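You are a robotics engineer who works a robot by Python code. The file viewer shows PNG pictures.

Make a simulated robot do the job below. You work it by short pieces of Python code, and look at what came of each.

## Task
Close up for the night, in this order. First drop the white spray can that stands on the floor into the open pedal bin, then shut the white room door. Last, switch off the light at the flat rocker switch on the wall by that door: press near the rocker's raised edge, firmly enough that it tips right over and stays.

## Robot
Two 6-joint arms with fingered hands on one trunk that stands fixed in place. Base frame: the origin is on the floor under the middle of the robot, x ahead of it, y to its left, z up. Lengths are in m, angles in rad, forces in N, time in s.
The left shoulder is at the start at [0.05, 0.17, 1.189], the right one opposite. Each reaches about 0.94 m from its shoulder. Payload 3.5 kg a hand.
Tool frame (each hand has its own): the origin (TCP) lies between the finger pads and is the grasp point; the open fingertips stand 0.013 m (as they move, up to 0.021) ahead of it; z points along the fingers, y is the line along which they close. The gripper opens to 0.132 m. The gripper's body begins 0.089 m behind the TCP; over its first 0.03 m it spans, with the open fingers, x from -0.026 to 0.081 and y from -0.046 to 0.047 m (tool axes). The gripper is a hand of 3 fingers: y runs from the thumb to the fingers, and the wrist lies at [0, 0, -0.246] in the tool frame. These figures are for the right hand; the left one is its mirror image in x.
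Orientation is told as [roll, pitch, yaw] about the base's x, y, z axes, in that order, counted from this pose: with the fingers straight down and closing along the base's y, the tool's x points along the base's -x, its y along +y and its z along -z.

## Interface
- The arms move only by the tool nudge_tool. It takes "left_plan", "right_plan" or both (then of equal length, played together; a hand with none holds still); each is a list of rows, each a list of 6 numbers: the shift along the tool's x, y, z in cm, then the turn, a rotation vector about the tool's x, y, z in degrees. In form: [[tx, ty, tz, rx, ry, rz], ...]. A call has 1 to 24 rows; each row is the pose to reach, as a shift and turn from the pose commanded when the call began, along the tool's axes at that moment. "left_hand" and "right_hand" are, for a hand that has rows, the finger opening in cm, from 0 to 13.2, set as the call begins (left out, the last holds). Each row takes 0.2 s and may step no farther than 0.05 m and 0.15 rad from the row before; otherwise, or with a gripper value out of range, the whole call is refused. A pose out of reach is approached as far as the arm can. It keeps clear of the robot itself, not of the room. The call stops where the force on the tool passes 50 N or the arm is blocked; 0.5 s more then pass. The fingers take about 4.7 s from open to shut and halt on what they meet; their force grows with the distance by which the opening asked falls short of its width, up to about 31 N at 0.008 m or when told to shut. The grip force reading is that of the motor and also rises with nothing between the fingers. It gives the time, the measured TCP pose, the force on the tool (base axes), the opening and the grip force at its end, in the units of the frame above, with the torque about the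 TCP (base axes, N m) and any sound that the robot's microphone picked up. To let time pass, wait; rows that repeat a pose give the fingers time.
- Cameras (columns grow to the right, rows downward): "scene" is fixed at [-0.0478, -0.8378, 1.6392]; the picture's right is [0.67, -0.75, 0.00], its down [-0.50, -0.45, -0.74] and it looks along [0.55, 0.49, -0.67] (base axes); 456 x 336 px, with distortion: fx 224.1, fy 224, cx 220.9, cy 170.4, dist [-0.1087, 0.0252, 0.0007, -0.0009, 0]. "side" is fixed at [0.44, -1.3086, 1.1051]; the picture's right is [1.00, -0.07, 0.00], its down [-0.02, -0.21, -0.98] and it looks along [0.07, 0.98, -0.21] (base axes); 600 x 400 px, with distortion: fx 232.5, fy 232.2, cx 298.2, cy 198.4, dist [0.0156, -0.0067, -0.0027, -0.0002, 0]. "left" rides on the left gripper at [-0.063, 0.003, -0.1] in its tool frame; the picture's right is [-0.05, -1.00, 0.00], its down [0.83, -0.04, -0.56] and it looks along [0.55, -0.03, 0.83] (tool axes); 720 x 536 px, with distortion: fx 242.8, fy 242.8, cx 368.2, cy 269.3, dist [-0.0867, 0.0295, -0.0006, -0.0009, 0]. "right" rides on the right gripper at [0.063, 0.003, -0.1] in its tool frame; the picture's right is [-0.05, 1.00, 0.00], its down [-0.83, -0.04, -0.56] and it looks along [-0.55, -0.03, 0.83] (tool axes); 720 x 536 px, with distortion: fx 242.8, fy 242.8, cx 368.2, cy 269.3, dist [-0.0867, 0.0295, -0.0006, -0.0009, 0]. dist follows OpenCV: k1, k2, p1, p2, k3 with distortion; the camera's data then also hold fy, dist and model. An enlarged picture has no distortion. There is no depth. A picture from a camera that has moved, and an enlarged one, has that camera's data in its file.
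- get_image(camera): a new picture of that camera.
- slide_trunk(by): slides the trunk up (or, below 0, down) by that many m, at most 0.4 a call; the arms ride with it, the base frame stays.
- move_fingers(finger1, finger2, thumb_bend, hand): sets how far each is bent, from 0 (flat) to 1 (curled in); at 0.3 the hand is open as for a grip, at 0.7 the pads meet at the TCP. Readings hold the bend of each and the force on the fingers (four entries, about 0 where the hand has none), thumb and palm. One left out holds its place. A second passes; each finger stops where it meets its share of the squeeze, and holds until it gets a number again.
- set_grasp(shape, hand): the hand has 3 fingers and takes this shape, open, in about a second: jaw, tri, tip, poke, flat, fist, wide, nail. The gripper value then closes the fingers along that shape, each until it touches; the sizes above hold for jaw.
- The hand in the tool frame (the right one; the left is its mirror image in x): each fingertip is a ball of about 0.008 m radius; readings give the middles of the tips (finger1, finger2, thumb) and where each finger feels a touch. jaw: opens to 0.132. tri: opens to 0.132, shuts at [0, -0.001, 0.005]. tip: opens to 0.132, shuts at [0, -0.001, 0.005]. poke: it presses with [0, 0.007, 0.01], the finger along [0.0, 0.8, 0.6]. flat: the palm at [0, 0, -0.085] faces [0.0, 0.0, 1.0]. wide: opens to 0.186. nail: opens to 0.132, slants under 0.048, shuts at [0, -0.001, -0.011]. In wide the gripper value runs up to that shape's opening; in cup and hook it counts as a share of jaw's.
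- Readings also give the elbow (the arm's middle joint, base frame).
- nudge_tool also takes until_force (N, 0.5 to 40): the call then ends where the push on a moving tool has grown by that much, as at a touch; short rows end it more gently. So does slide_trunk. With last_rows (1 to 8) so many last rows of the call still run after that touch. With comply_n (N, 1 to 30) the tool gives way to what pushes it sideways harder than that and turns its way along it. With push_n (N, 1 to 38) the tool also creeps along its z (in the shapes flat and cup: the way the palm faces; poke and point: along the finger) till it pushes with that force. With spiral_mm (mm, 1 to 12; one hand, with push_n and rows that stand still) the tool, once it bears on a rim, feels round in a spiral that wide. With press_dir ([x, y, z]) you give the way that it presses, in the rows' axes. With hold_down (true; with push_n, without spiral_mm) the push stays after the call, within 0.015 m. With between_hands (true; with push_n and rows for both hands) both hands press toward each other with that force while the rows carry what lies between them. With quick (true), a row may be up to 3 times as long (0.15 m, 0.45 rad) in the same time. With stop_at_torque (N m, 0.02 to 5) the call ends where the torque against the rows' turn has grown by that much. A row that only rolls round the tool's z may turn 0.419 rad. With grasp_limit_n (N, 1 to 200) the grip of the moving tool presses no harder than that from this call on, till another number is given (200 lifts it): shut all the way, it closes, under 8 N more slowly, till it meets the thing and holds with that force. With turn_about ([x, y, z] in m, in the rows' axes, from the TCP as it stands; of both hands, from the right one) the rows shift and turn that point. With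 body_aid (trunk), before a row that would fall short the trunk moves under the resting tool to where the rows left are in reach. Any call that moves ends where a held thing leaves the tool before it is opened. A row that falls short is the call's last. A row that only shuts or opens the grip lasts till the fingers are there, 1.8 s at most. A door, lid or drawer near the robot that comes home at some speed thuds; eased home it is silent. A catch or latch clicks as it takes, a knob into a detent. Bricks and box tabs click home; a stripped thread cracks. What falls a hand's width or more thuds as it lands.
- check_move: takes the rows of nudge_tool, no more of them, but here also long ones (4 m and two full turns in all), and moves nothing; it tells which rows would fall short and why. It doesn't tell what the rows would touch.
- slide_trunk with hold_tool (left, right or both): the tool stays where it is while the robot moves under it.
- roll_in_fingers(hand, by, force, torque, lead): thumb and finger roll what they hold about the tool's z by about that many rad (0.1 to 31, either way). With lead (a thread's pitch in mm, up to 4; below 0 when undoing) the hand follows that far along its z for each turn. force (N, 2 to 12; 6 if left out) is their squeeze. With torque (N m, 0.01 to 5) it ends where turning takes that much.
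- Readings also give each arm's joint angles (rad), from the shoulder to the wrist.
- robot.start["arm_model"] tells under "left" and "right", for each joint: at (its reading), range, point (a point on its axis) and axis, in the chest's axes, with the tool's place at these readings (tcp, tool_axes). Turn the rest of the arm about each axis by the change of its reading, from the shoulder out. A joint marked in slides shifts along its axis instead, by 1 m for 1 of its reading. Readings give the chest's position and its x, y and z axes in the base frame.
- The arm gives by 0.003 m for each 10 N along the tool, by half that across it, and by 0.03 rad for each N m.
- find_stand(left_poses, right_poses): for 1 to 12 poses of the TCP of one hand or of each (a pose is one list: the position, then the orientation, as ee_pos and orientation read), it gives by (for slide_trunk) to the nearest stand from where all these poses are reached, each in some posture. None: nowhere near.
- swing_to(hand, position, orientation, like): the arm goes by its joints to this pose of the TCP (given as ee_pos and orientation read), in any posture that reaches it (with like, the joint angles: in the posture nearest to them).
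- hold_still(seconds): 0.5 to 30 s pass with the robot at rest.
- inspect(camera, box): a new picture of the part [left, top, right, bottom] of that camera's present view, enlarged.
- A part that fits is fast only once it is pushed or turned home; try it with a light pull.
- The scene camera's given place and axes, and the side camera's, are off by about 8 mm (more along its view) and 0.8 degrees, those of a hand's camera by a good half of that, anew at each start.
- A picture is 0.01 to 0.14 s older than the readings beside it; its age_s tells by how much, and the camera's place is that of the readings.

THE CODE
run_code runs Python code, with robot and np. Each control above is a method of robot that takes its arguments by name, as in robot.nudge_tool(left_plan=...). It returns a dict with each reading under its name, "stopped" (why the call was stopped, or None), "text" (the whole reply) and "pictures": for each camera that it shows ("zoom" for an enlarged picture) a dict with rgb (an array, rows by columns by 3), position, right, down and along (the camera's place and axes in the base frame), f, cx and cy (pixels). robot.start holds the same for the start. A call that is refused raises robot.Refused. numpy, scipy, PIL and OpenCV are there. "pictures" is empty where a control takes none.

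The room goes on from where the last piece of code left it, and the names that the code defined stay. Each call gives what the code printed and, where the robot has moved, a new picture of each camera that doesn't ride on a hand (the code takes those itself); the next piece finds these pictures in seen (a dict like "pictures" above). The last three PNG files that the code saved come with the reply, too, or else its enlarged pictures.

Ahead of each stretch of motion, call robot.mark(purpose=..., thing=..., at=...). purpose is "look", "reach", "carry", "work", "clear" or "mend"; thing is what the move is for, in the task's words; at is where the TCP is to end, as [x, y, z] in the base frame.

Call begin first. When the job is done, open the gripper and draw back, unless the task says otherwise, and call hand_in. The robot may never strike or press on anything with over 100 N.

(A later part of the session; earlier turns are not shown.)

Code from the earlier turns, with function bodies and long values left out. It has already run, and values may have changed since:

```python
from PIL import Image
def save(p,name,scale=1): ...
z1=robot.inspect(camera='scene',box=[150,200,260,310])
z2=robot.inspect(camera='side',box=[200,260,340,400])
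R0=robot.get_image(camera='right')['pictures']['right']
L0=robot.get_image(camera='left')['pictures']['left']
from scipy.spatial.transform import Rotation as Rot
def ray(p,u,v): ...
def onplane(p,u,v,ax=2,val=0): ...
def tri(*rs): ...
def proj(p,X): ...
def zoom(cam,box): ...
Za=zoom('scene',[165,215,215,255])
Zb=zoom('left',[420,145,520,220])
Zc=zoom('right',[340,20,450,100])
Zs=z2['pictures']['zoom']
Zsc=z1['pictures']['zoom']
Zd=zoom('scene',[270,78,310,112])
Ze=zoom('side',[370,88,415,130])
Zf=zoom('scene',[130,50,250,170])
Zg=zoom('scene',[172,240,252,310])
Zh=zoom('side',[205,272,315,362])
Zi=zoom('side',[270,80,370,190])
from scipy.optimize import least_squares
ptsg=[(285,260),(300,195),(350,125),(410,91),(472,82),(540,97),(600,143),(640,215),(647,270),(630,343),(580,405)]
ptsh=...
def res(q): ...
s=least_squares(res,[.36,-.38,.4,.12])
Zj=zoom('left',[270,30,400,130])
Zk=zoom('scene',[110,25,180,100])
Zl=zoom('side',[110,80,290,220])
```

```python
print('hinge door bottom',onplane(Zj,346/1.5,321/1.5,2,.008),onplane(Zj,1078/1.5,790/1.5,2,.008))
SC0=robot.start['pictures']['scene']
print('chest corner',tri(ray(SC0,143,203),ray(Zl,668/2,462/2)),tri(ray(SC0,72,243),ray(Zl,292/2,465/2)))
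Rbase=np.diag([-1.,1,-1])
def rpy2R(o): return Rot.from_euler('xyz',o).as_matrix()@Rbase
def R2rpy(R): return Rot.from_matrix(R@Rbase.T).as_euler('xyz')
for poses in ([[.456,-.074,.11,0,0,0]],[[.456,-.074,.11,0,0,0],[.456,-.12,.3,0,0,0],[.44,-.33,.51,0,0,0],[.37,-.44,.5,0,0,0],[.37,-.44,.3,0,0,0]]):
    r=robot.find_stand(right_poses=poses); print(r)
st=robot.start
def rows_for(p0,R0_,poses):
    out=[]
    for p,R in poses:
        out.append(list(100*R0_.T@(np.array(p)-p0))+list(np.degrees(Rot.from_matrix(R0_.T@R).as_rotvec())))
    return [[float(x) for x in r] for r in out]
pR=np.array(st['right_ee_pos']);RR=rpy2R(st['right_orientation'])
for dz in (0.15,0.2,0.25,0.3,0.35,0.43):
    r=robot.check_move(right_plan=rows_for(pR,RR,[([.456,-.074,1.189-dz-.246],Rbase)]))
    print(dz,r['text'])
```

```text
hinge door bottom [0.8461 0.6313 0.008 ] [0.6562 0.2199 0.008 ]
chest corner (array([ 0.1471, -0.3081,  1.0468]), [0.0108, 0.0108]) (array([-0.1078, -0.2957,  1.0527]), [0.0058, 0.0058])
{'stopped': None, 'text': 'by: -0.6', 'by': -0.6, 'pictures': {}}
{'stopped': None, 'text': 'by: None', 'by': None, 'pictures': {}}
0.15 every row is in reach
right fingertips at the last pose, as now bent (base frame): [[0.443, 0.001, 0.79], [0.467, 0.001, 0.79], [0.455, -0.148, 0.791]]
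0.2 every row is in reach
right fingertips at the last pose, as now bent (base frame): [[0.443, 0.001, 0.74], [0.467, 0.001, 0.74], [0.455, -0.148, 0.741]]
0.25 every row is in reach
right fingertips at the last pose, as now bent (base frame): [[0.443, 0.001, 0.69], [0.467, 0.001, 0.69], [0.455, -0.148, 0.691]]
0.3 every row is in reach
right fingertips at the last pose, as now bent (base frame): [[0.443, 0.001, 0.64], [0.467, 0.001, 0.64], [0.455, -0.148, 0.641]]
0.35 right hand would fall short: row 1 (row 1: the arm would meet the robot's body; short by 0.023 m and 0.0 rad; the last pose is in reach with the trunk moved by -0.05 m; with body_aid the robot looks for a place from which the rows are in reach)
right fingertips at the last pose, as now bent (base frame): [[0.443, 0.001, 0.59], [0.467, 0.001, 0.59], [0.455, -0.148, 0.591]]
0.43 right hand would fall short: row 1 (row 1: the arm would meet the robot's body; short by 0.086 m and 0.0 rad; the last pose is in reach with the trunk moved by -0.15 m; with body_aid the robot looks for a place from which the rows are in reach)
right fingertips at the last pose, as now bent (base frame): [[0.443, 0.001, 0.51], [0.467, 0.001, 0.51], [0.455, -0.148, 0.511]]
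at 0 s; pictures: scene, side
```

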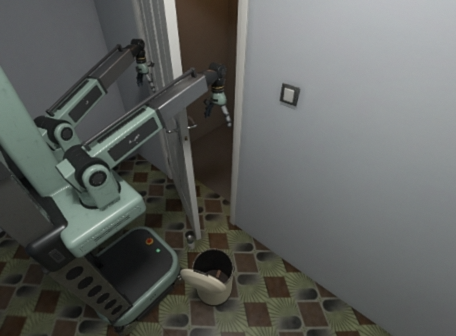

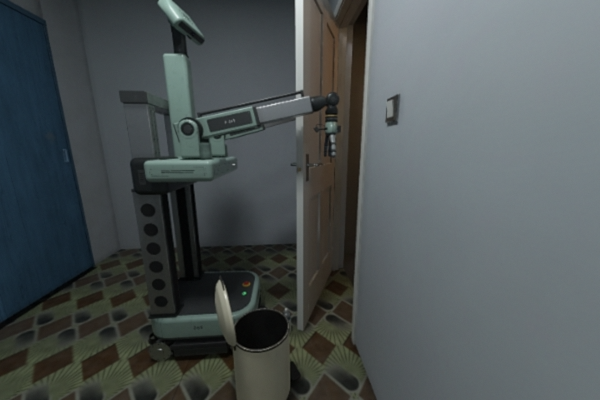

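```python
from scipy.interpolate import CubicSpline, PchipInterpolator
from scipy.spatial.transform import Slerp
HINGE=np.array([0.845,0.633]); TH0=np.radians(24.7); DW=0.765
def door_frame(th):
    u=np.array([-np.sin(th),-np.cos(th),0]); n=np.array([-np.cos(th),np.sin(th),0]); return u,n   # n into room
def boxd(q,lo,hi):
    d=np.maximum(np.array(lo)-q,q-np.array(hi)); return np.linalg.norm(np.maximum(d,0),axis=1)+np.minimum(d.max(1),0)
BIN=np.array([.345,-.4226])
def obst(P,th=TH0):
    u,n=door_frame(th); Q=P-np.r_[HINGE,0]; q=np.stack([Q@u,Q@n,Q[:,2]],1)
    o={'door':boxd(q,[0,-.04,0],[DW,0,2.05]),'latch':boxd(q,[DW,-.03,.985],[DW+.014,-.01,1.015]),
       'handle':np.minimum(boxd(q,[.56,0,1.005],[.72,.07,1.035]),boxd(q,[.56,-.11,1.005],[.72,-.04,1.035])),'wall':.83-P[:,0]}
    r=np.linalg.norm(P[:,:2]-BIN,axis=1); o['bin']=np.hypot(np.maximum(abs(r-.119)-.006,0),np.maximum(P[:,2]-.35,0))
    ln=np.array([.915,.405,0]); up=np.array([0,0,1.])*np.cos(.09)-ln*np.sin(.09); nn=np.cross(np.cross(up,ln),up); nn/=np.linalg.norm(nn)
    c=np.r_[BIN-.125*ln[:2],.355]+.125*up; Q=P-c; a=Q@nn; rr=np.linalg.norm(Q-np.outer(a,nn),axis=1)
    o['lid']=np.hypot(np.maximum(rr-.127,0),np.maximum(abs(a+.01)-.015,0))
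    return o
def body(hand,p,R,zs,gap=.132,can=False):
    s=1 if hand=='right' else -1
    S=[]
    for z in np.linspace(-.08,.005,5):
        w=np.interp(z,[-.085,-.03,.005],[.035,max(gap/2+.005,.05),gap/2+.008])
        S+=[(.012,w,z,.011),(-.012,w,z,.011),(0,-w,z,.011)]
    S+=[(0,.02,-.105,.03),(0,-.02,-.105,.03),(0,0,-.14,.033),(0,0,-.18,.033),(0,0,-.21,.033),(0,0,-.246,.047),(s*.066,0,-.106,.018),(-s*.03,0,-.11,.02)]
    if can: S+=[(0,0,z,.026) for z in (0,.03,.06,.09)]
    S=np.array(S); P=S[:,:3]@R.T+p; rad=list(S[:,3])
    sh=np.array([.05,-.17*s,zs]); w=p-.246*R[:,2]; L=np.linalg.norm(w-sh); d=(w-sh)/L
    A=[sh+d*t for t in np.arange(.1,L-.09,.02)]; ra=[.066 if t<.31 else .055 for t in np.arange(.1,L-.09,.02)]
    return np.vstack([P,A]),np.array(rad+ra),L,np.degrees(np.arcsin(d[2])),np.degrees(np.arccos(d@R[:,2]))
def clear(hand,poses,zs,gap=.132,can=False,th=TH0):
    m={};Ls=[];ps=[];ws=[]
    for i,(p,R) in enumerate(poses):
        P,rad,L,pit,wb=body(hand,np.array(p),R,zs if np.isscalar(zs) else zs[i],gap,can);Ls.append(L);ps.append(pit);ws.append(wb)
        for k,v in obst(P,th if np.isscalar(th) else th[i]).items():
            x=float((v-rad).min())
            if k not in m or x<m[k][0]: m[k]=(round(x,3),i)
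    print(hand,m,'L %.3f..%.3f pitch %.0f..%.0f wrist %.0f..%.0f'%(min(Ls),max(Ls),min(ps),max(ps),min(ws),max(ws)))
def ease(n,a=.25):
    t=np.arange(1,n+1)/n; v=1/(1-a)
    return np.where(t<a,v*t*t/(2*a),np.where(t>1-a,1-v*(1-t)**2/(2*a),v*(t-a/2)))
def path(pts,Rs,n,a=.25):
    pts=np.array(pts,float); d=np.r_[0,np.cumsum(np.linalg.norm(np.diff(pts,axis=0),axis=1))]
    cs=PchipInterpolator(d,pts); tt=np.linspace(0,d[-1],400); X=cs(tt); s=np.r_[0,np.cumsum(np.linalg.norm(np.diff(X,axis=0),axis=1))]
    t=np.clip(np.interp(ease(n,a)*s[-1],s,tt),0,d[-1])
    sl=Slerp([0,d[-1]] if len(Rs)==2 else d,Rot.from_matrix(np.array(Rs)))
    return [(cs(x),sl(x).as_matrix()) for x in t]
def cur(hand): return np.array(st[hand+'_ee_pos']),rpy2R(st[hand+'_orientation'])
def rows(hand,poses):
    r=rows_for(*cur(hand),poses); a=np.vstack([np.zeros(6),r])
    return r
def steps(hand,poses):
    ps=[cur(hand)]+list(poses)
    print('max step',max(np.linalg.norm(a[0]-b[0]) for a,b in zip(ps,ps[1:])),max(Rot.from_matrix(a[1].T@b[1]).magnitude() for a,b in zip(ps,ps[1:])))
def show(r,hands=('left','right')):
    print('stopped',r['stopped'],'t',r['clock'],'chest',r.get('chest position'))
    for h in hands: print(h,{k[len(h)+1:]:r[k] for k in r if k.startswith(h) and k[len(h)+1:] not in('elbow',)})
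    print({k:r[k] for k in r if not k.startswith(('left','right','chest')) and k not in('text','pictures','stopped','clock')})
pR,RR=cur('right');pL,RL=cur('left')
PR=path([pR,[.60,-.205,1.02],[.50,-.195,.91],[.452,-.13,.81],[.448,-.08,.765]],[RR,Rbase],16)
PL=path([pL,[.56,.355,1.118]],[RL,Rbase],16)
clear('right',PR,1.189);clear('left',PL,1.189);steps('right',PR)
zs=np.linspace(1.189,.649,20)
clear('right',[(PR[-1][0]+[0,0,z-1.189],Rbase) for z in zs],zs,.095);clear('left',[(PL[-1][0]+[0,0,z-1.189],Rbase) for z in zs],zs)
print(robot.check_move(right_plan=rows('right',PR),left_plan=rows('left',PL))['text'])
```

```text
right {'door': (0.031, 15), 'latch': (0.032, 6), 'handle': (0.039, 1), 'wall': (0.1, 0), 'bin': (0.43, 15), 'lid': (0.391, 12)} L 0.424..0.644 pitch -24..12 wrist 66..102
left {'door': (0.002, 0), 'latch': (0.351, 15), 'handle': (0.139, 14), 'wall': (0.102, 0), 'bin': (0.951, 2), 'lid': (0.817, 3)} L 0.570..0.656 pitch 16..18 wrist 105..108
max step 0.03806106984743211 8.928720167254597e-05
right {'door': (0.031, 19), 'latch': (0.034, 1), 'handle': (0.047, 0), 'wall': (0.332, 19), 'bin': (0.169, 14), 'lid': (0.17, 19)} L 0.445..0.445 pitch -24..-24 wrist 66..66
left {'door': (0.065, 19), 'latch': (0.331, 10), 'handle': (0.117, 3), 'wall': (0.186, 19), 'bin': (0.561, 19), 'lid': (0.526, 19)} L 0.570..0.570 pitch 18..18 wrist 108..108
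every row is in reach
left fingertips at the last pose, as now bent (base frame): [[0.571, 0.429, 1.114], [0.547, 0.429, 1.114], [0.56, 0.28, 1.115]]
right fingertips at the last pose, as now bent (base frame): [[0.435, -0.005, 0.762], [0.459, -0.005, 0.762], [0.447, -0.154, 0.763]]
at 0 s; pictures: scene, side
```

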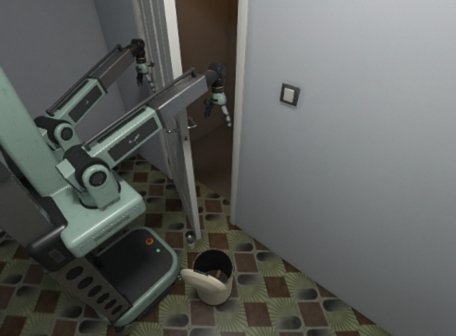

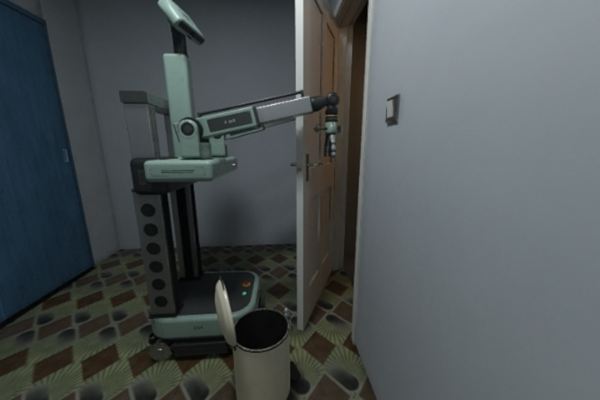

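```python
robot.mark(purpose='reach',thing='white spray can',at=[.456,-.074,.112])
st=robot.nudge_tool(right_plan=rows('right',PR),left_plan=rows('left',PL),right_hand=9.5); show(st)
R1=robot.get_image(camera='right')['pictures']['right']; save(R1,'r1.png',1.5)
uv=proj(R1,[.456,-.074,.12])[0];print(uv)
Z1=zoom('right',[int(uv[0]-60),int(uv[1]-45),int(uv[0]+60),int(uv[1]+45)]); save(Z1,'z1.png',1.5)
```

```text
stopped None t 4.2 chest [0.0006, 0.0002, 1.1884]
left {'ee_pos': [0.5573, 0.3546, 1.118], 'orientation': [0.001, 0.0, -0.003], 'ft_force': [0.6, 0.1, -0.1], 'moment': [-0.02, 0.01, -0.01], 'finger_gap': 0.1317, 'gripper_force': 0.0, 'shape': 'jaw', 'bend': [0.3, 0.3, 0.3], 'finger forces': [0.0, 0.0, 0.0, 0.1, 0.0, 0.1], 'fingertips': [[-0.0123, 0.074, 0.0056], [0.0117, 0.0736, 0.0048], [-0.0002, -0.0748, 0.0042]], 'joint angles': [0.347, 1.885, 0.0, 0.15, 0.0, -1.885, 1.223], "joints allow a turn about the tool's z of": [4.189, -1.745]}
right {'ee_pos': [0.4462, -0.078, 0.7649], 'orientation': [-0.001, 0.0, 0.0], 'ft_force': [0.3, -0.6, 0.5], 'moment': [-0.04, 0.03, -0.02], 'finger_gap': 0.0946, 'gripper_force': 0.1, 'shape': 'jaw', 'bend': [0.41, 0.41, 0.42], 'finger forces': [0.0, 0.0, 0.0, 0.0, 0.0, 0.1], 'fingertips': [[0.0121, 0.0555, 0.0057], [-0.0117, 0.0553, 0.0065], [-0.0005, -0.0574, 0.0038]], 'joint angles': [-0.225, 1.161, 0.0, 0.024, 0.0, -1.161, -1.344], "joints allow a turn about the tool's z of": [4.363, -1.571]}
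{'trunk travel left (down, up)': [-0.674, 0.036]}
[370.2615 141.8524]
at 4 s; pictures: scene, side, r1.png, z1.png
```

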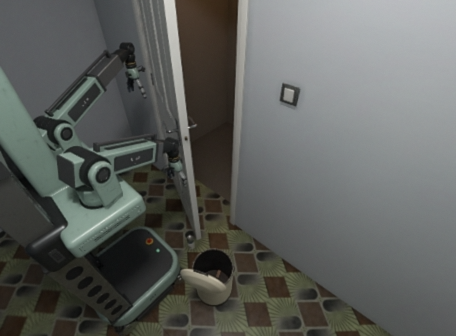

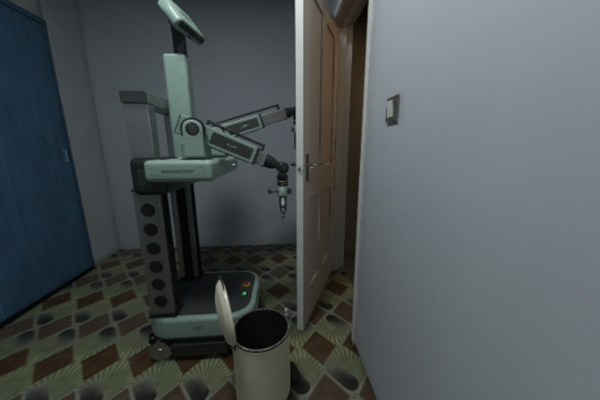

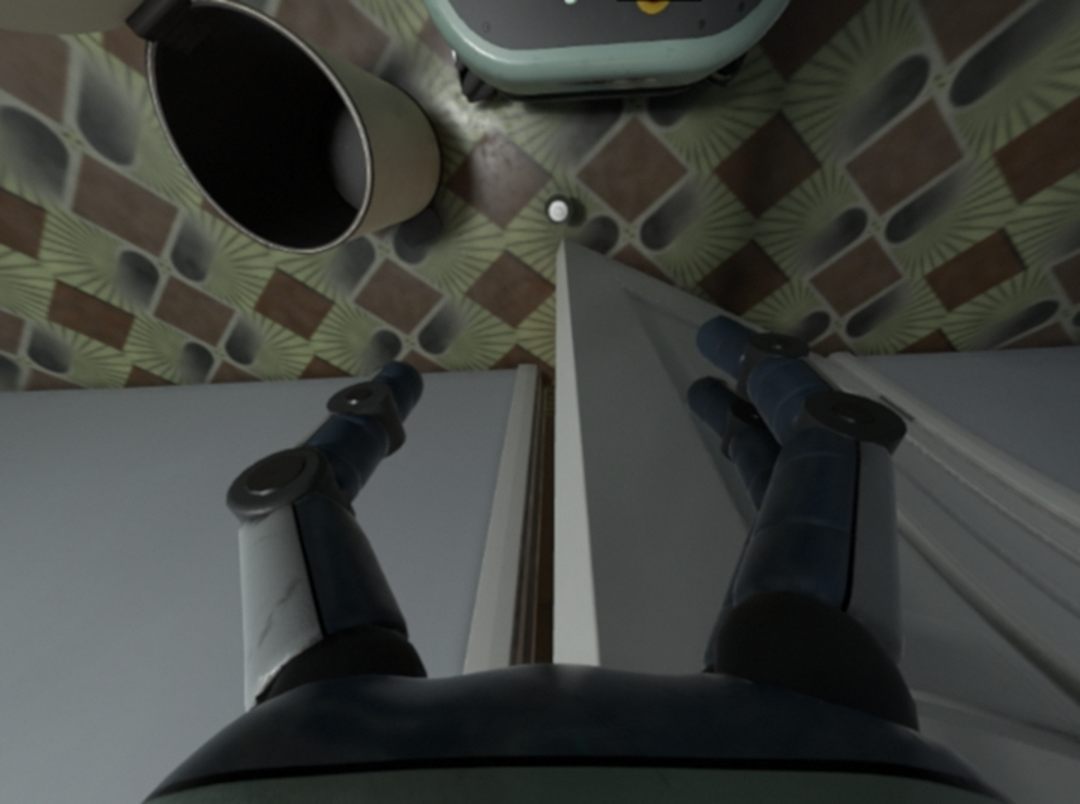

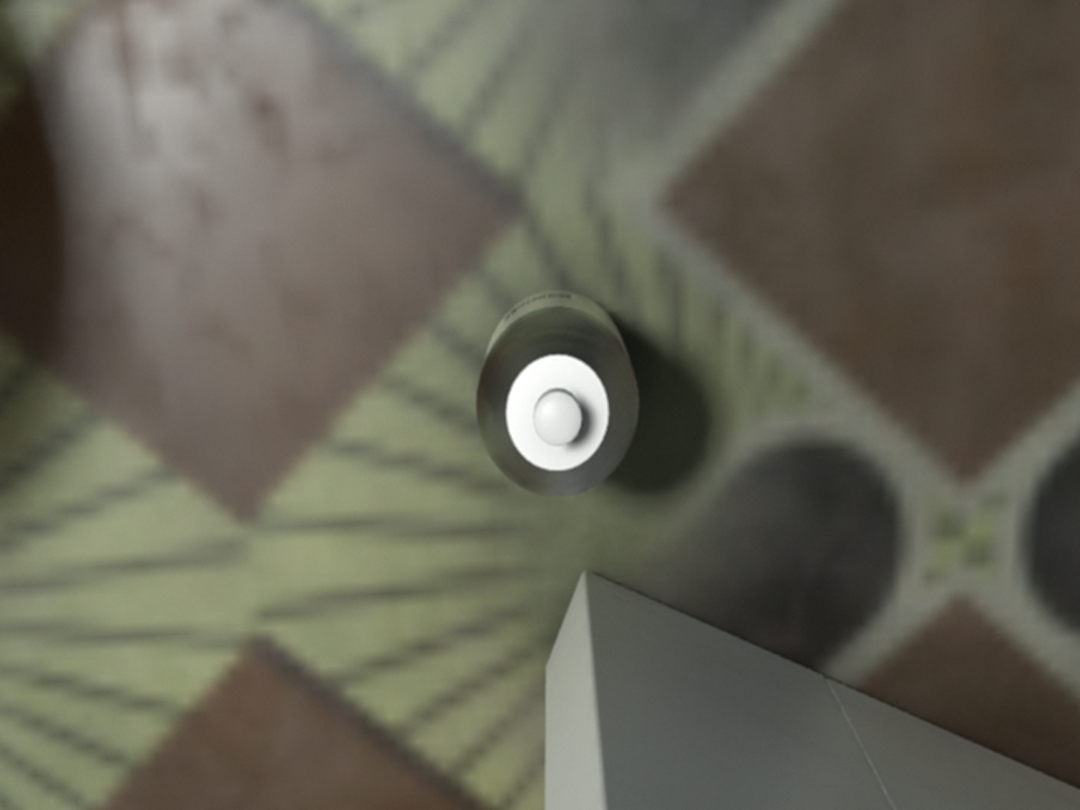

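```python
print('nozzle',onplane(Z1,558/1.5,418/1.5,2,.172),'door',onplane(Z1,585/1.5,571/1.5,2,.008))
print('lid left extreme',onplane(Zg,174/2,300/2,2,.48),onplane(Zg,174/2,300/2,2,.52))
st=robot.slide_trunk(by=-0.4); show(st)
R2=robot.get_image(camera='right')['pictures']['right']; save(R2,'r1.png',1.5)
uv=proj(R2,[.456,-.074,.12])[0];print(uv)
Z2=zoom('right',[int(uv[0]-80),int(uv[1]-60),int(uv[0]+80),int(uv[1]+60)]); save(Z2,'z1.png',1.5)
Zm=zoom('scene',[70,170,250,320]); save(Zm,'zm.png',2)
```

```text
nozzle [ 0.4499 -0.069   0.172 ] door [ 0.5183 -0.059   0.008 ]
lid left extreme [ 0.1755 -0.3579  0.48  ] [ 0.1678 -0.3745  0.52  ]
stopped None t 9.9 chest [0.0011, -0.0001, 0.7872]
left {'ee_pos': [0.56, 0.3551, 0.7197], 'orientation': [0.001, 0.0, -0.003], 'ft_force': [-0.9, 0.1, 0.1], 'moment': [0.01, -0.03, 0.0], 'finger_gap': 0.1317, 'gripper_force': 0.0, 'shape': 'jaw', 'bend': [0.3, 0.3, 0.3], 'finger forces': [0.1, 0.0, 0.1, 0.0, 0.0, 0.1], 'fingertips': [[-0.0123, 0.074, 0.0056], [0.0117, 0.0736, 0.0048], [-0.0002, -0.0748, 0.0042]], 'joint angles': [0.347, 1.887, 0.0, 0.15, 0.0, -1.887, 1.223]}
right {'ee_pos': [0.4471, -0.0798, 0.3656], 'orientation': [-0.001, 0.0, 0.0], 'ft_force': [-1.1, 1.1, -0.1], 'moment': [0.01, -0.02, 0.0], 'finger_gap': 0.0946, 'gripper_force': 0.0, 'shape': 'jaw', 'bend': [0.41, 0.41, 0.42], 'finger forces': [0.1, 0.1, 0.1, 0.1, 0.1, 0.1], 'fingertips': [[0.0121, 0.0555, 0.0057], [-0.0117, 0.0553, 0.0065], [-0.0005, -0.0574, 0.0038]], 'joint angles': [-0.223, 1.164, 0.0, 0.024, 0.0, -1.164, -1.347]}
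{'trunk travel left (down, up)': [-0.274, 0.436]}
[372.5754 171.7943]
at 10 s; pictures: scene, side, r1.png, z1.png, zm.png
```

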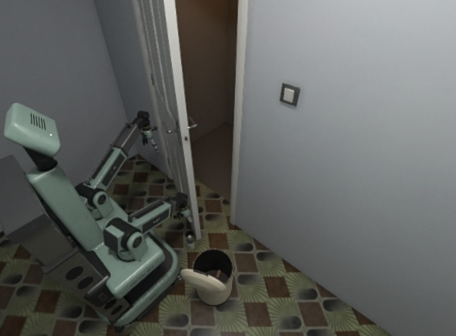

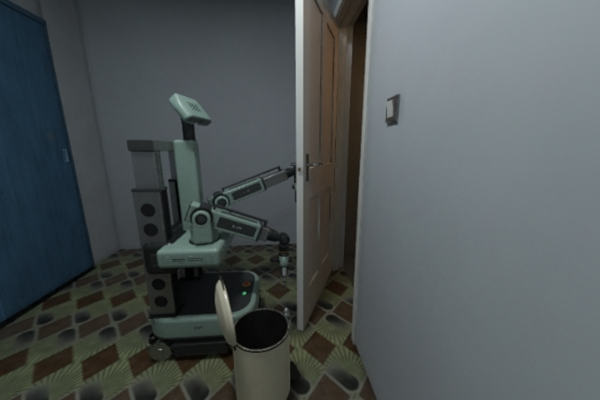

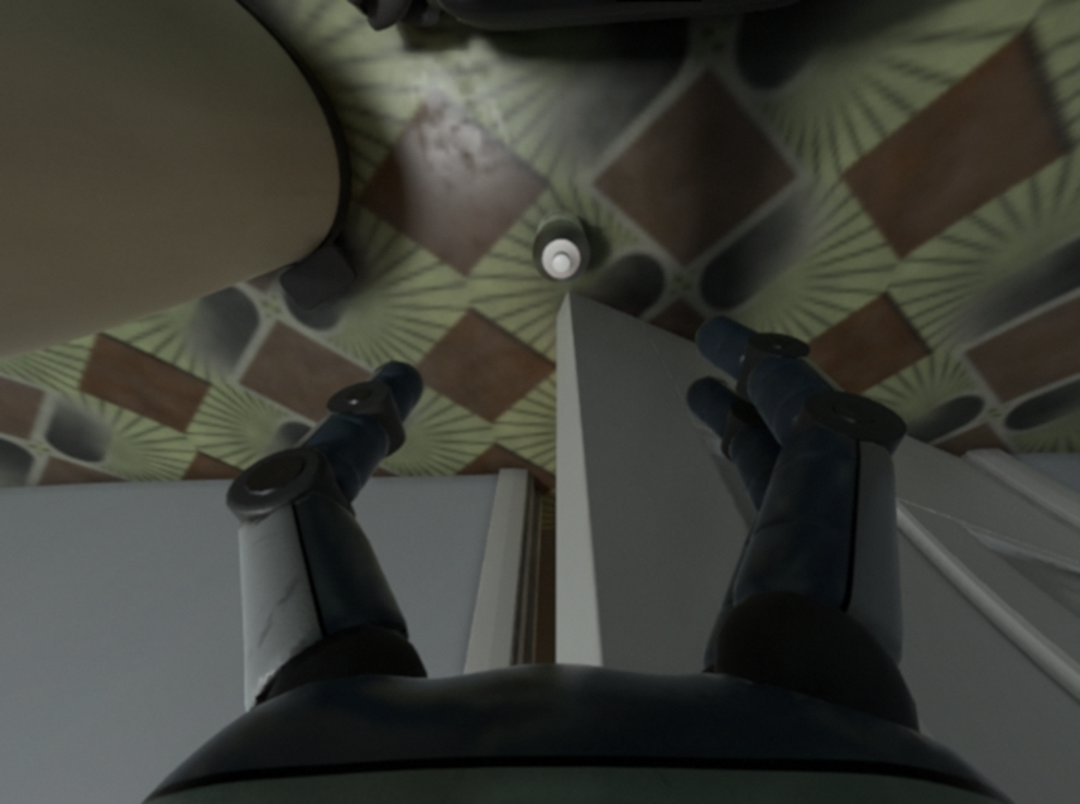

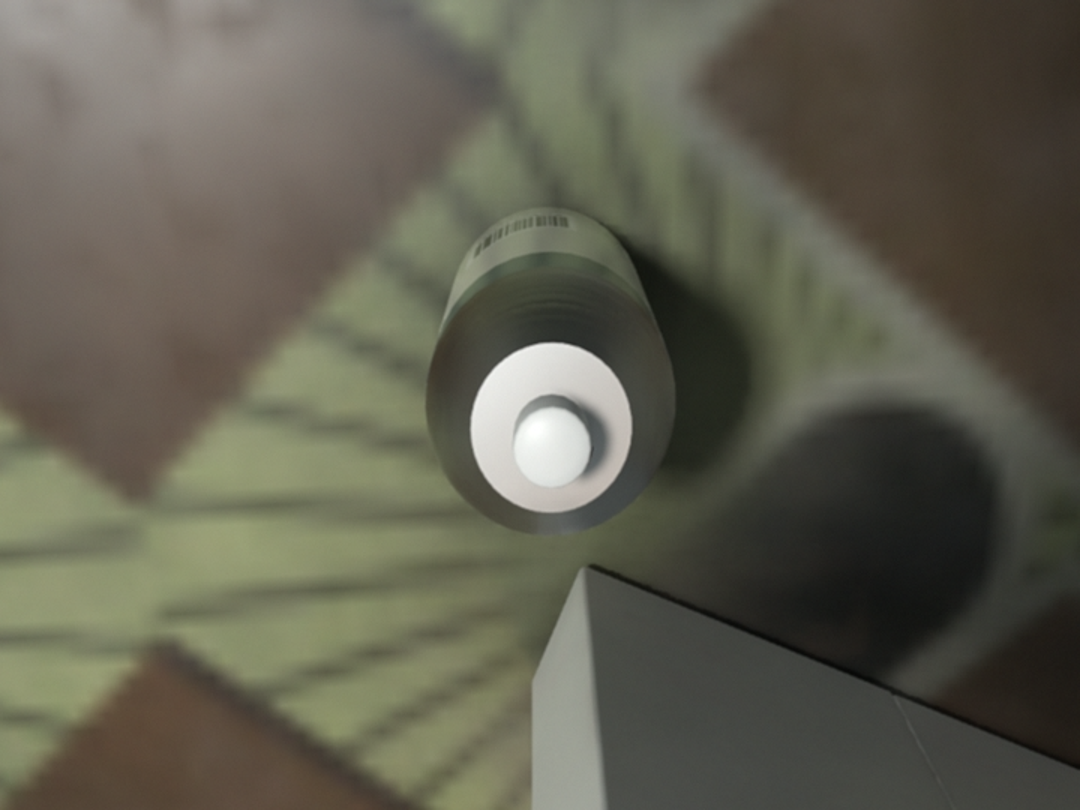

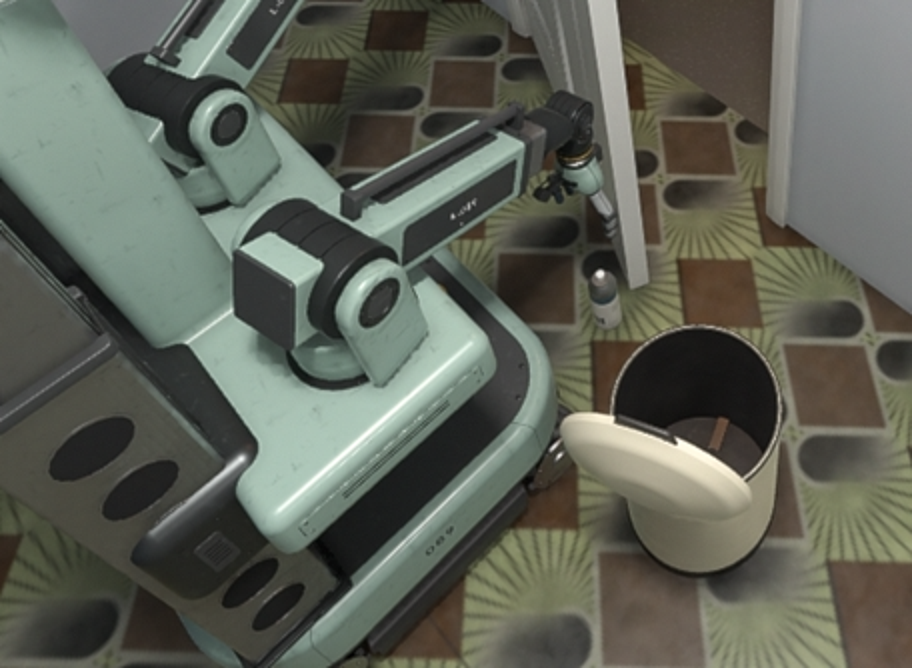

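```python
print('nozzle',tri(ray(Z2,552/1.5,447/1.5),ray(Za,453/2,352/2),ray(Zh,620/1.5,244/1.5)))
print('nozzle hand only',tri(ray(Z2,552/1.5,447/1.5),ray(Z1,558/1.5,418/1.5),ray(Zc,546/1.5,328/1.5)))
for z in (.11,.12,.13):
    a,b=onplane(Z2,426/1.5,400/1.5,2,z),onplane(Z2,675/1.5,400/1.5,2,z);print(z,(a+b)/2,np.linalg.norm(a-b))
print('base near edge',onplane(Z2,548/1.5,206/1.5,2,0))
im=Image.open('za.png').convert('RGB');from PIL import ImageDraw
dr=ImageDraw.Draw(im)
cb=onplane(Za,482/2,522/2)
for z in np.arange(0,.181,.02):
    t=np.linspace(0,2*np.pi,40);uv=proj(Za,np.c_[cb[0]+.026*np.cos(t),cb[1]+.026*np.sin(t),z+0*t])*2
    k=np.argmax(uv[:,1]); dr.line([tuple(uv[k]-[6,0]),tuple(uv[k]+[6,0])],fill='red'); dr.text(tuple(uv[k]+[70,-5]),'%.2f'%z,fill='yellow')
    c=proj(Za,[cb[0],cb[1],z])[0]*2; dr.ellipse([c[0]-1,c[1]-1,c[0]+1,c[1]+1],fill='blue')
im.crop((330,300,630,600)).resize((900,900)).save('o.png')
print('chest corner',onplane(Zm,492/2,350/2,2,.787-.14),onplane(Zm,285/2,528/2,2,.787-.14))
```

```text
nozzle (array([ 0.4565, -0.0724,  0.1632]), [0.005, 0.0056, 0.0015])
nozzle hand only (array([ 0.4512, -0.07  ,  0.1641]), [0.0025, 0.0012, 0.0014])
0.11 [ 0.4534 -0.0719  0.11  ] 0.05375268513666411
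0.12 [ 0.4515 -0.072   0.12  ] 0.05224911352444973
0.13 [ 0.4495 -0.0721  0.13  ] 0.05074554191223534
base near edge [ 0.4263 -0.0694  0.    ]
chest corner [ 0.1475 -0.3024  0.647 ] [-0.1026 -0.2987  0.647 ]
at 10 s; pictures: o.png
```

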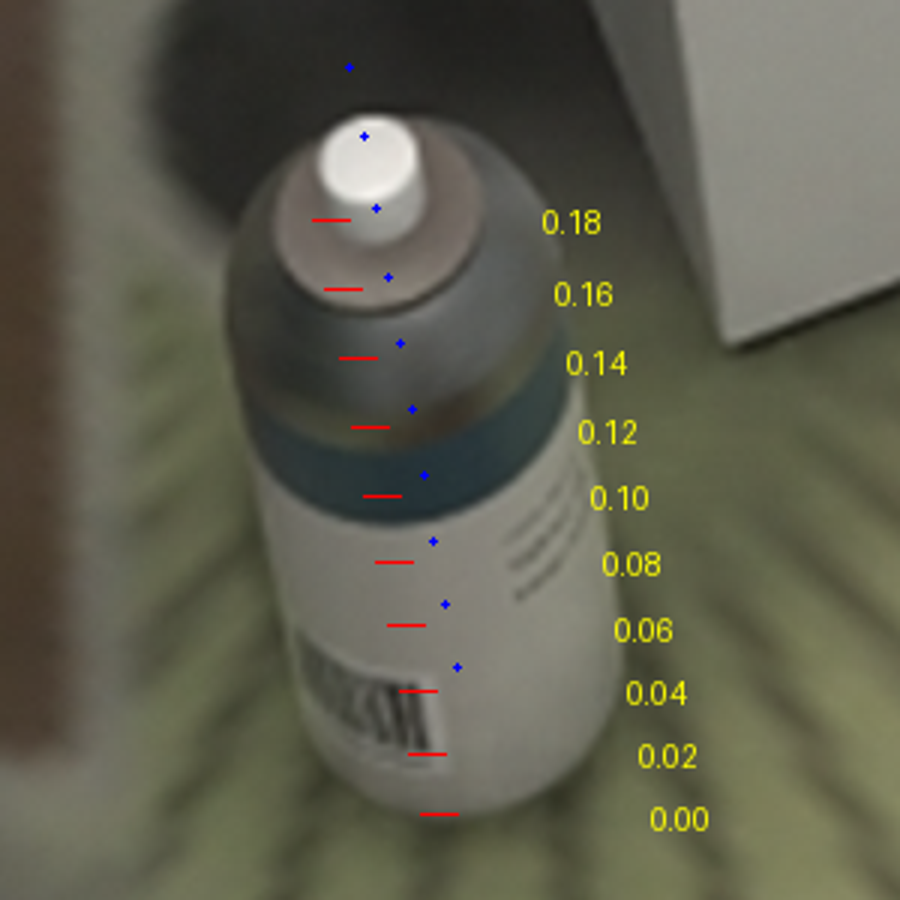

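```python
robot.mark(purpose='reach',thing='white spray can',at=[.452,-.072,.096])
st=robot.slide_trunk(by=-0.16); show(st,['right'])
R3=robot.get_image(camera='right')['pictures']['right']
Z3=zoom('right',[230,130,520,330]); save(Z3,'z1.png',1.5)
p,R=cur('right')
im=Image.open('z1.png').convert('RGB');dr=ImageDraw.Draw(im)
for t in st['right_fingertips']:
    X=p+R@np.array(t); c=proj(Z3,X)[0]*1.5; r=1.5*Z3['f']*.008/((X-Z3['position'])@Z3['along']); dr.ellipse([c[0]-r,c[1]-r,c[0]+r,c[1]+r],outline='red')
t=np.linspace(0,2*np.pi,60)
for z,r in ((0,.026),(.118,.026),(.158,.007)):
    uv=proj(Z3,np.c_[.452+r*np.cos(t),-.072+r*np.sin(t),z+0*t])*1.5; dr.line([tuple(x) for x in uv],fill='yellow')
im.save('z1.png')
```

```text
stopped None t 12.3 chest [-0.0002, 0.0003, 0.6304]
right {'ee_pos': [0.4483, -0.0791, 0.2075], 'orientation': [-0.001, 0.0, 0.0], 'ft_force': [0.4, -0.7, -0.7], 'moment': [-0.01, 0.0, 0.01], 'finger_gap': 0.0946, 'gripper_force': 0.0, 'shape': 'jaw', 'bend': [0.41, 0.41, 0.42], 'finger forces': [0.0, 0.0, 0.0, 0.0, 0.0, 0.0], 'fingertips': [[0.0121, 0.0555, 0.0057], [-0.0117, 0.0553, 0.0065], [-0.0005, -0.0574, 0.0038]], 'joint angles': [-0.225, 1.164, 0.0, 0.024, 0.0, -1.164, -1.346]}
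{'trunk travel left (down, up)': [-0.114, 0.596]}
at 12 s; pictures: scene, side, z1.png
```

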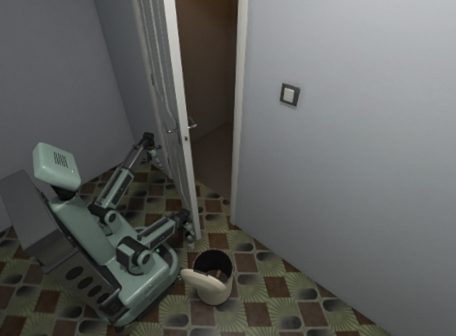

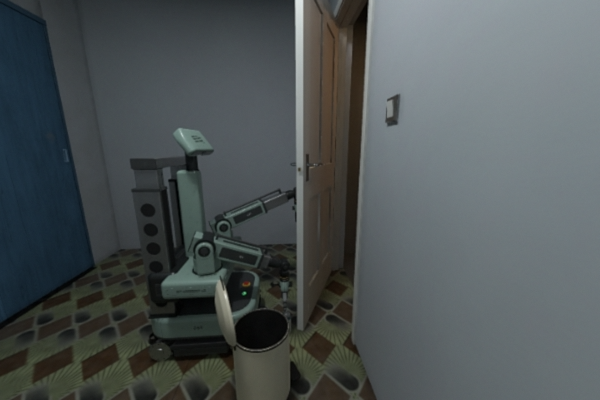

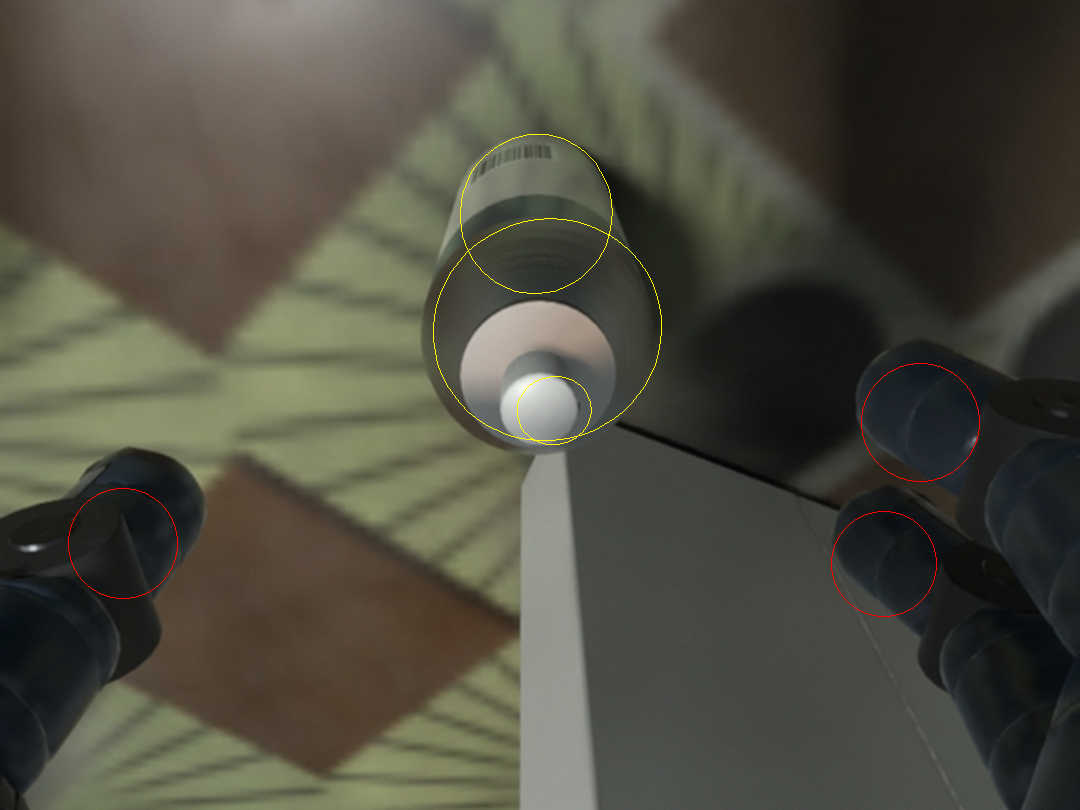

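```python
p,R=cur('right')
P=path([p,[.4545,-.075,.165],[.456,-.074,.096]],[R,Rbase],7)
clear('right',P,.63,.08)
ck=robot.check_move(right_plan=rows('right',P))['text'];print(ck)
if ck.startswith('every'):
    robot.mark(purpose='reach',thing='white spray can',at=[.456,-.074,.096])
    st=robot.nudge_tool(right_plan=rows('right',P),right_hand=7.8); show(st,['right'])
    if st['stopped'] is None and max(st['right_finger forces'])<1:
        st=robot.nudge_tool(right_plan=[[0]*6],right_hand=0,grasp_limit_n=16); show(st,['right'])
R4=robot.get_image(camera='right')['pictures']['right']; save(R4,'r1.png',1.5)
save(zoom('scene',[160,205,220,255]),'z1.png',2)
```

```text
right {'door': (0.021, 4), 'latch': (0.457, 0), 'handle': (0.469, 0), 'wall': (0.324, 6), 'bin': (0.153, 6), 'lid': (0.158, 6)} L 0.449..0.507 pitch -35..-24 wrist 55..66
every row is in reach
right fingertips at the last pose, as now bent (base frame): [[0.443, -0.018, 0.089], [0.467, -0.018, 0.089], [0.455, -0.13, 0.091]]
stopped None t 14.1 chest [-0.0002, 0.0003, 0.6307]
right {'ee_pos': [0.455, -0.0734, 0.0951], 'orientation': [-0.001, 0.0, 0.0], 'ft_force': [1.0, 0.0, -0.8], 'moment': [-0.01, 0.0, 0.01], 'finger_gap': 0.0768, 'gripper_force': 0.1, 'shape': 'jaw', 'bend': [0.47, 0.47, 0.47], 'finger forces': [0.0, 0.0, 0.0, 0.0, 0.0, 0.0], 'fingertips': [[0.0125, 0.0466, 0.0047], [-0.0124, 0.0469, 0.0054], [-0.0003, -0.0472, 0.0033]], 'joint angles': [-0.234, 0.963, 0.0, 0.087, 0.0, -0.963, -1.337], "joints allow a turn about the tool's z of": [4.363, -1.571]}
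{'trunk travel left (down, up)': [-0.114, 0.596]}
stopped None t 16.2 chest [-0.0001, 0.0003, 0.6307]
right {'ee_pos': [0.455, -0.0735, 0.0947], 'orientation': [-0.001, 0.0, 0.0], 'ft_force': [-0.5, -0.5, 0.7], 'mean force': [0.0, 0.12, 0.0], 'moment': [0.0, 0.01, 0.02], 'finger_gap': 0.0454, 'gripper_force': 15.9, 'shape': 'jaw', 'bend': [0.58, 0.58, 0.55], 'finger forces': [7.2, 7.0, 0.1, 0.0, 14.4, 0.0], 'fingertips': [[0.0112, 0.0281, 0.0048], [-0.0118, 0.0272, 0.0054], [0.0003, -0.0347, 0.0046]], 'touch': [[0.0088, 0.0229, 0.0045], [-0.0096, 0.0235, 0.005], [0.001, -0.028, 0.0037]], 'joint angles': [-0.232, 0.963, 0.0, 0.087, 0.0, -0.963, -1.337], "joints allow a turn about the tool's z of": [4.363, -1.571]}
{'trunk travel left (down, up)': [-0.114, 0.596]}
at 16 s; pictures: scene, side, r1.png, z1.png
```

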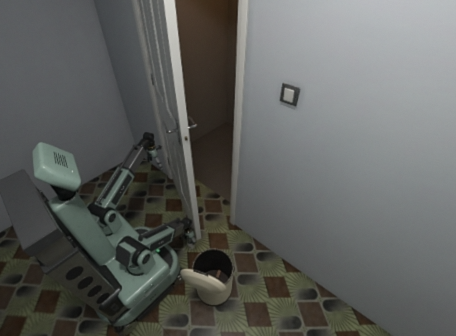

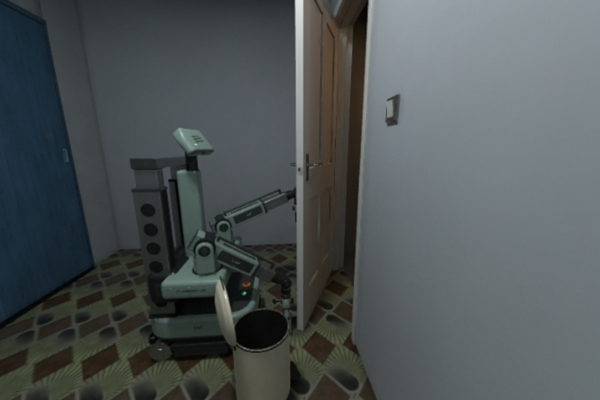

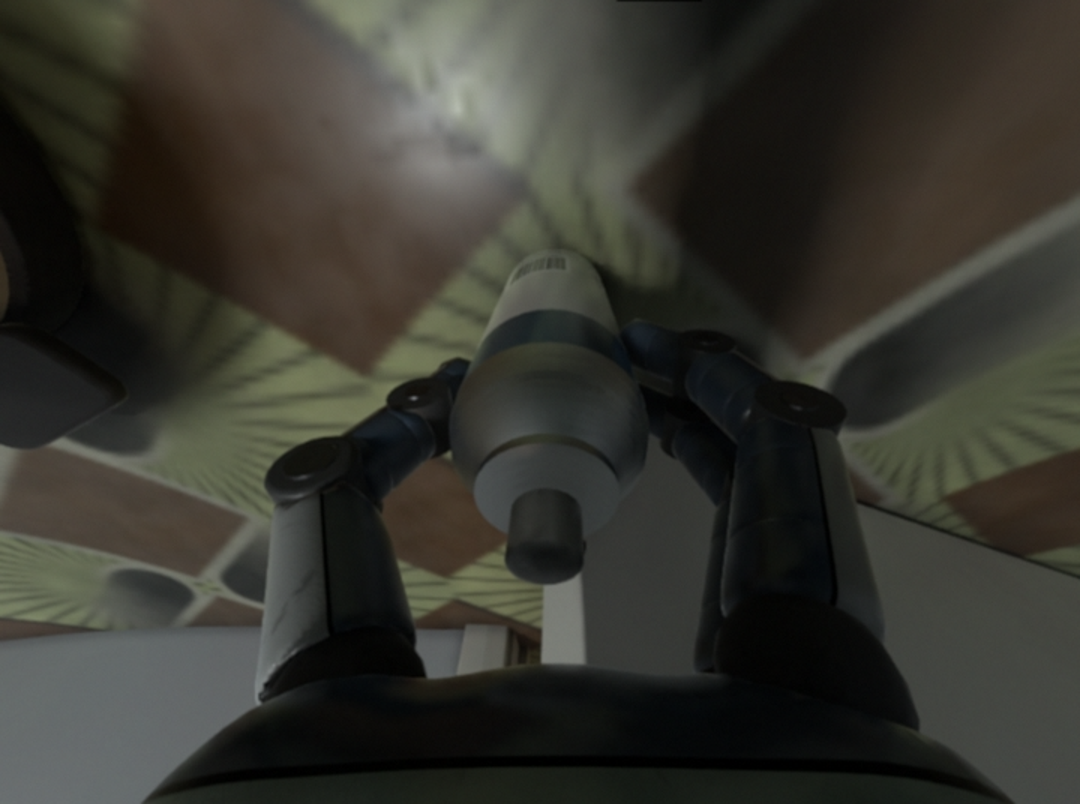

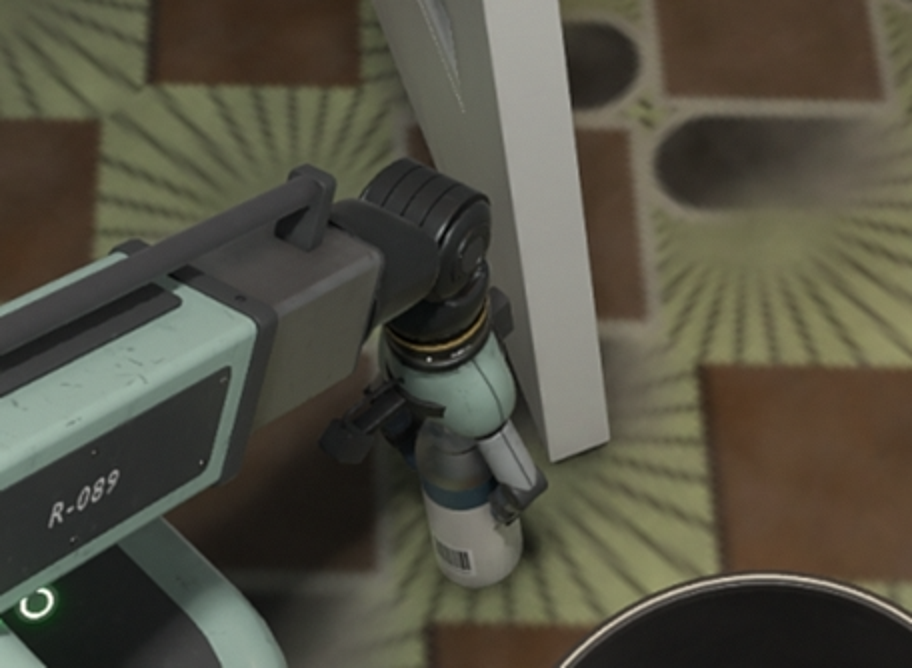

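```python
p,R=cur('right')
P=path([p,[.455,-.082,.17],[.476,-.17,.36],[.464,-.28,.475],[.425,-.372,.49],[.395,-.414,.445]],[R,Rbase],20)
clear('right',P,.631,.05,True);steps('right',P)
print(robot.check_move(right_plan=rows('right',P))['text'])
for e in ([.39,-.415,.30],[.385,-.415,.25],[.38,-.41,.25],[.38,-.41,.21],[.37,-.40,.21]):
    P2=path([P[-1][0],[.394,-.415,.36],e],[Rbase,Rbase],8); clear('right',P2,.631,.075,True)
    print(robot.check_move(right_plan=rows('right',P[1::2]+P2))['text'])
ln=np.array([.915,.405,0]); up=np.array([0,0,1.])*np.cos(.09)-ln*np.sin(.09); sd=np.cross(up,ln);sd/=np.linalg.norm(sd)
c=np.r_[BIN-.125*ln[:2],.355]+.125*up; t=np.linspace(0,2*np.pi,60); C=c+.127*(np.outer(np.cos(t),up)+np.outer(np.sin(t),sd))
for Z,f,s in ((Zg,'zg.png',2),(Zh,'zh.png',1.5)):
    im=Image.open(f).convert('RGB');dr=ImageDraw.Draw(im);dr.line([tuple(x) for x in proj(Z,C)*s],fill='red');im.save('o'+f)
```

```text
right {'door': (0.022, 0), 'latch': (0.287, 12), 'handle': (0.339, 12), 'wall': (0.304, 8), 'bin': (0.022, 14), 'lid': (0.078, 19)} L 0.426..0.505 pitch -34..14 wrist 56..104
max step 0.041527997077083746 7.350208822048756e-05
every row is in reach
right fingertips at the last pose, as now bent (base frame): [[0.383, -0.387, 0.439], [0.407, -0.388, 0.439], [0.395, -0.449, 0.44]]
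right {'door': (0.298, 1), 'latch': (0.408, 0), 'handle': (0.454, 0), 'wall': (0.385, 0), 'bin': (0.021, 5), 'lid': (0.038, 7)} L 0.423..0.428 pitch -11..7 wrist 79..97
every row is in reach
right fingertips at the last pose, as now bent (base frame): [[0.378, -0.387, 0.294], [0.402, -0.388, 0.294], [0.39, -0.449, 0.295]]
right {'door': (0.298, 1), 'latch': (0.409, 0), 'handle': (0.455, 0), 'wall': (0.385, 0), 'bin': (0.021, 4), 'lid': (0.028, 7)} L 0.423..0.436 pitch -18..7 wrist 72..97
every row is in reach
right fingertips at the last pose, as now bent (base frame): [[0.373, -0.387, 0.244], [0.397, -0.388, 0.244], [0.385, -0.449, 0.245]]
right {'door': (0.298, 0), 'latch': (0.409, 0), 'handle': (0.455, 0), 'wall': (0.385, 0), 'bin': (0.021, 3), 'lid': (0.028, 7)} L 0.423..0.430 pitch -18..7 wrist 72..97
every row is in reach
right fingertips at the last pose, as now bent (base frame): [[0.368, -0.382, 0.244], [0.392, -0.383, 0.244], [0.38, -0.444, 0.245]]
right {'door': (0.298, 0), 'latch': (0.41, 0), 'handle': (0.456, 0), 'wall': (0.385, 0), 'bin': (0.02, 3), 'lid': (0.023, 7)} L 0.423..0.444 pitch -23..7 wrist 67..97
every row is in reach
right fingertips at the last pose, as now bent (base frame): [[0.368, -0.382, 0.204], [0.392, -0.383, 0.204], [0.38, -0.444, 0.205]]
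right {'door': (0.298, 0), 'latch': (0.41, 0), 'handle': (0.456, 0), 'wall': (0.385, 0), 'bin': (0.02, 3), 'lid': (0.023, 7)} L 0.423..0.431 pitch -24..7 wrist 66..97
every row is in reach
right fingertips at the last pose, as now bent (base frame): [[0.358, -0.372, 0.204], [0.382, -0.373, 0.204], [0.37, -0.434, 0.205]]
at 16 s; pictures: scene, side, ozg.png, ozh.png
```

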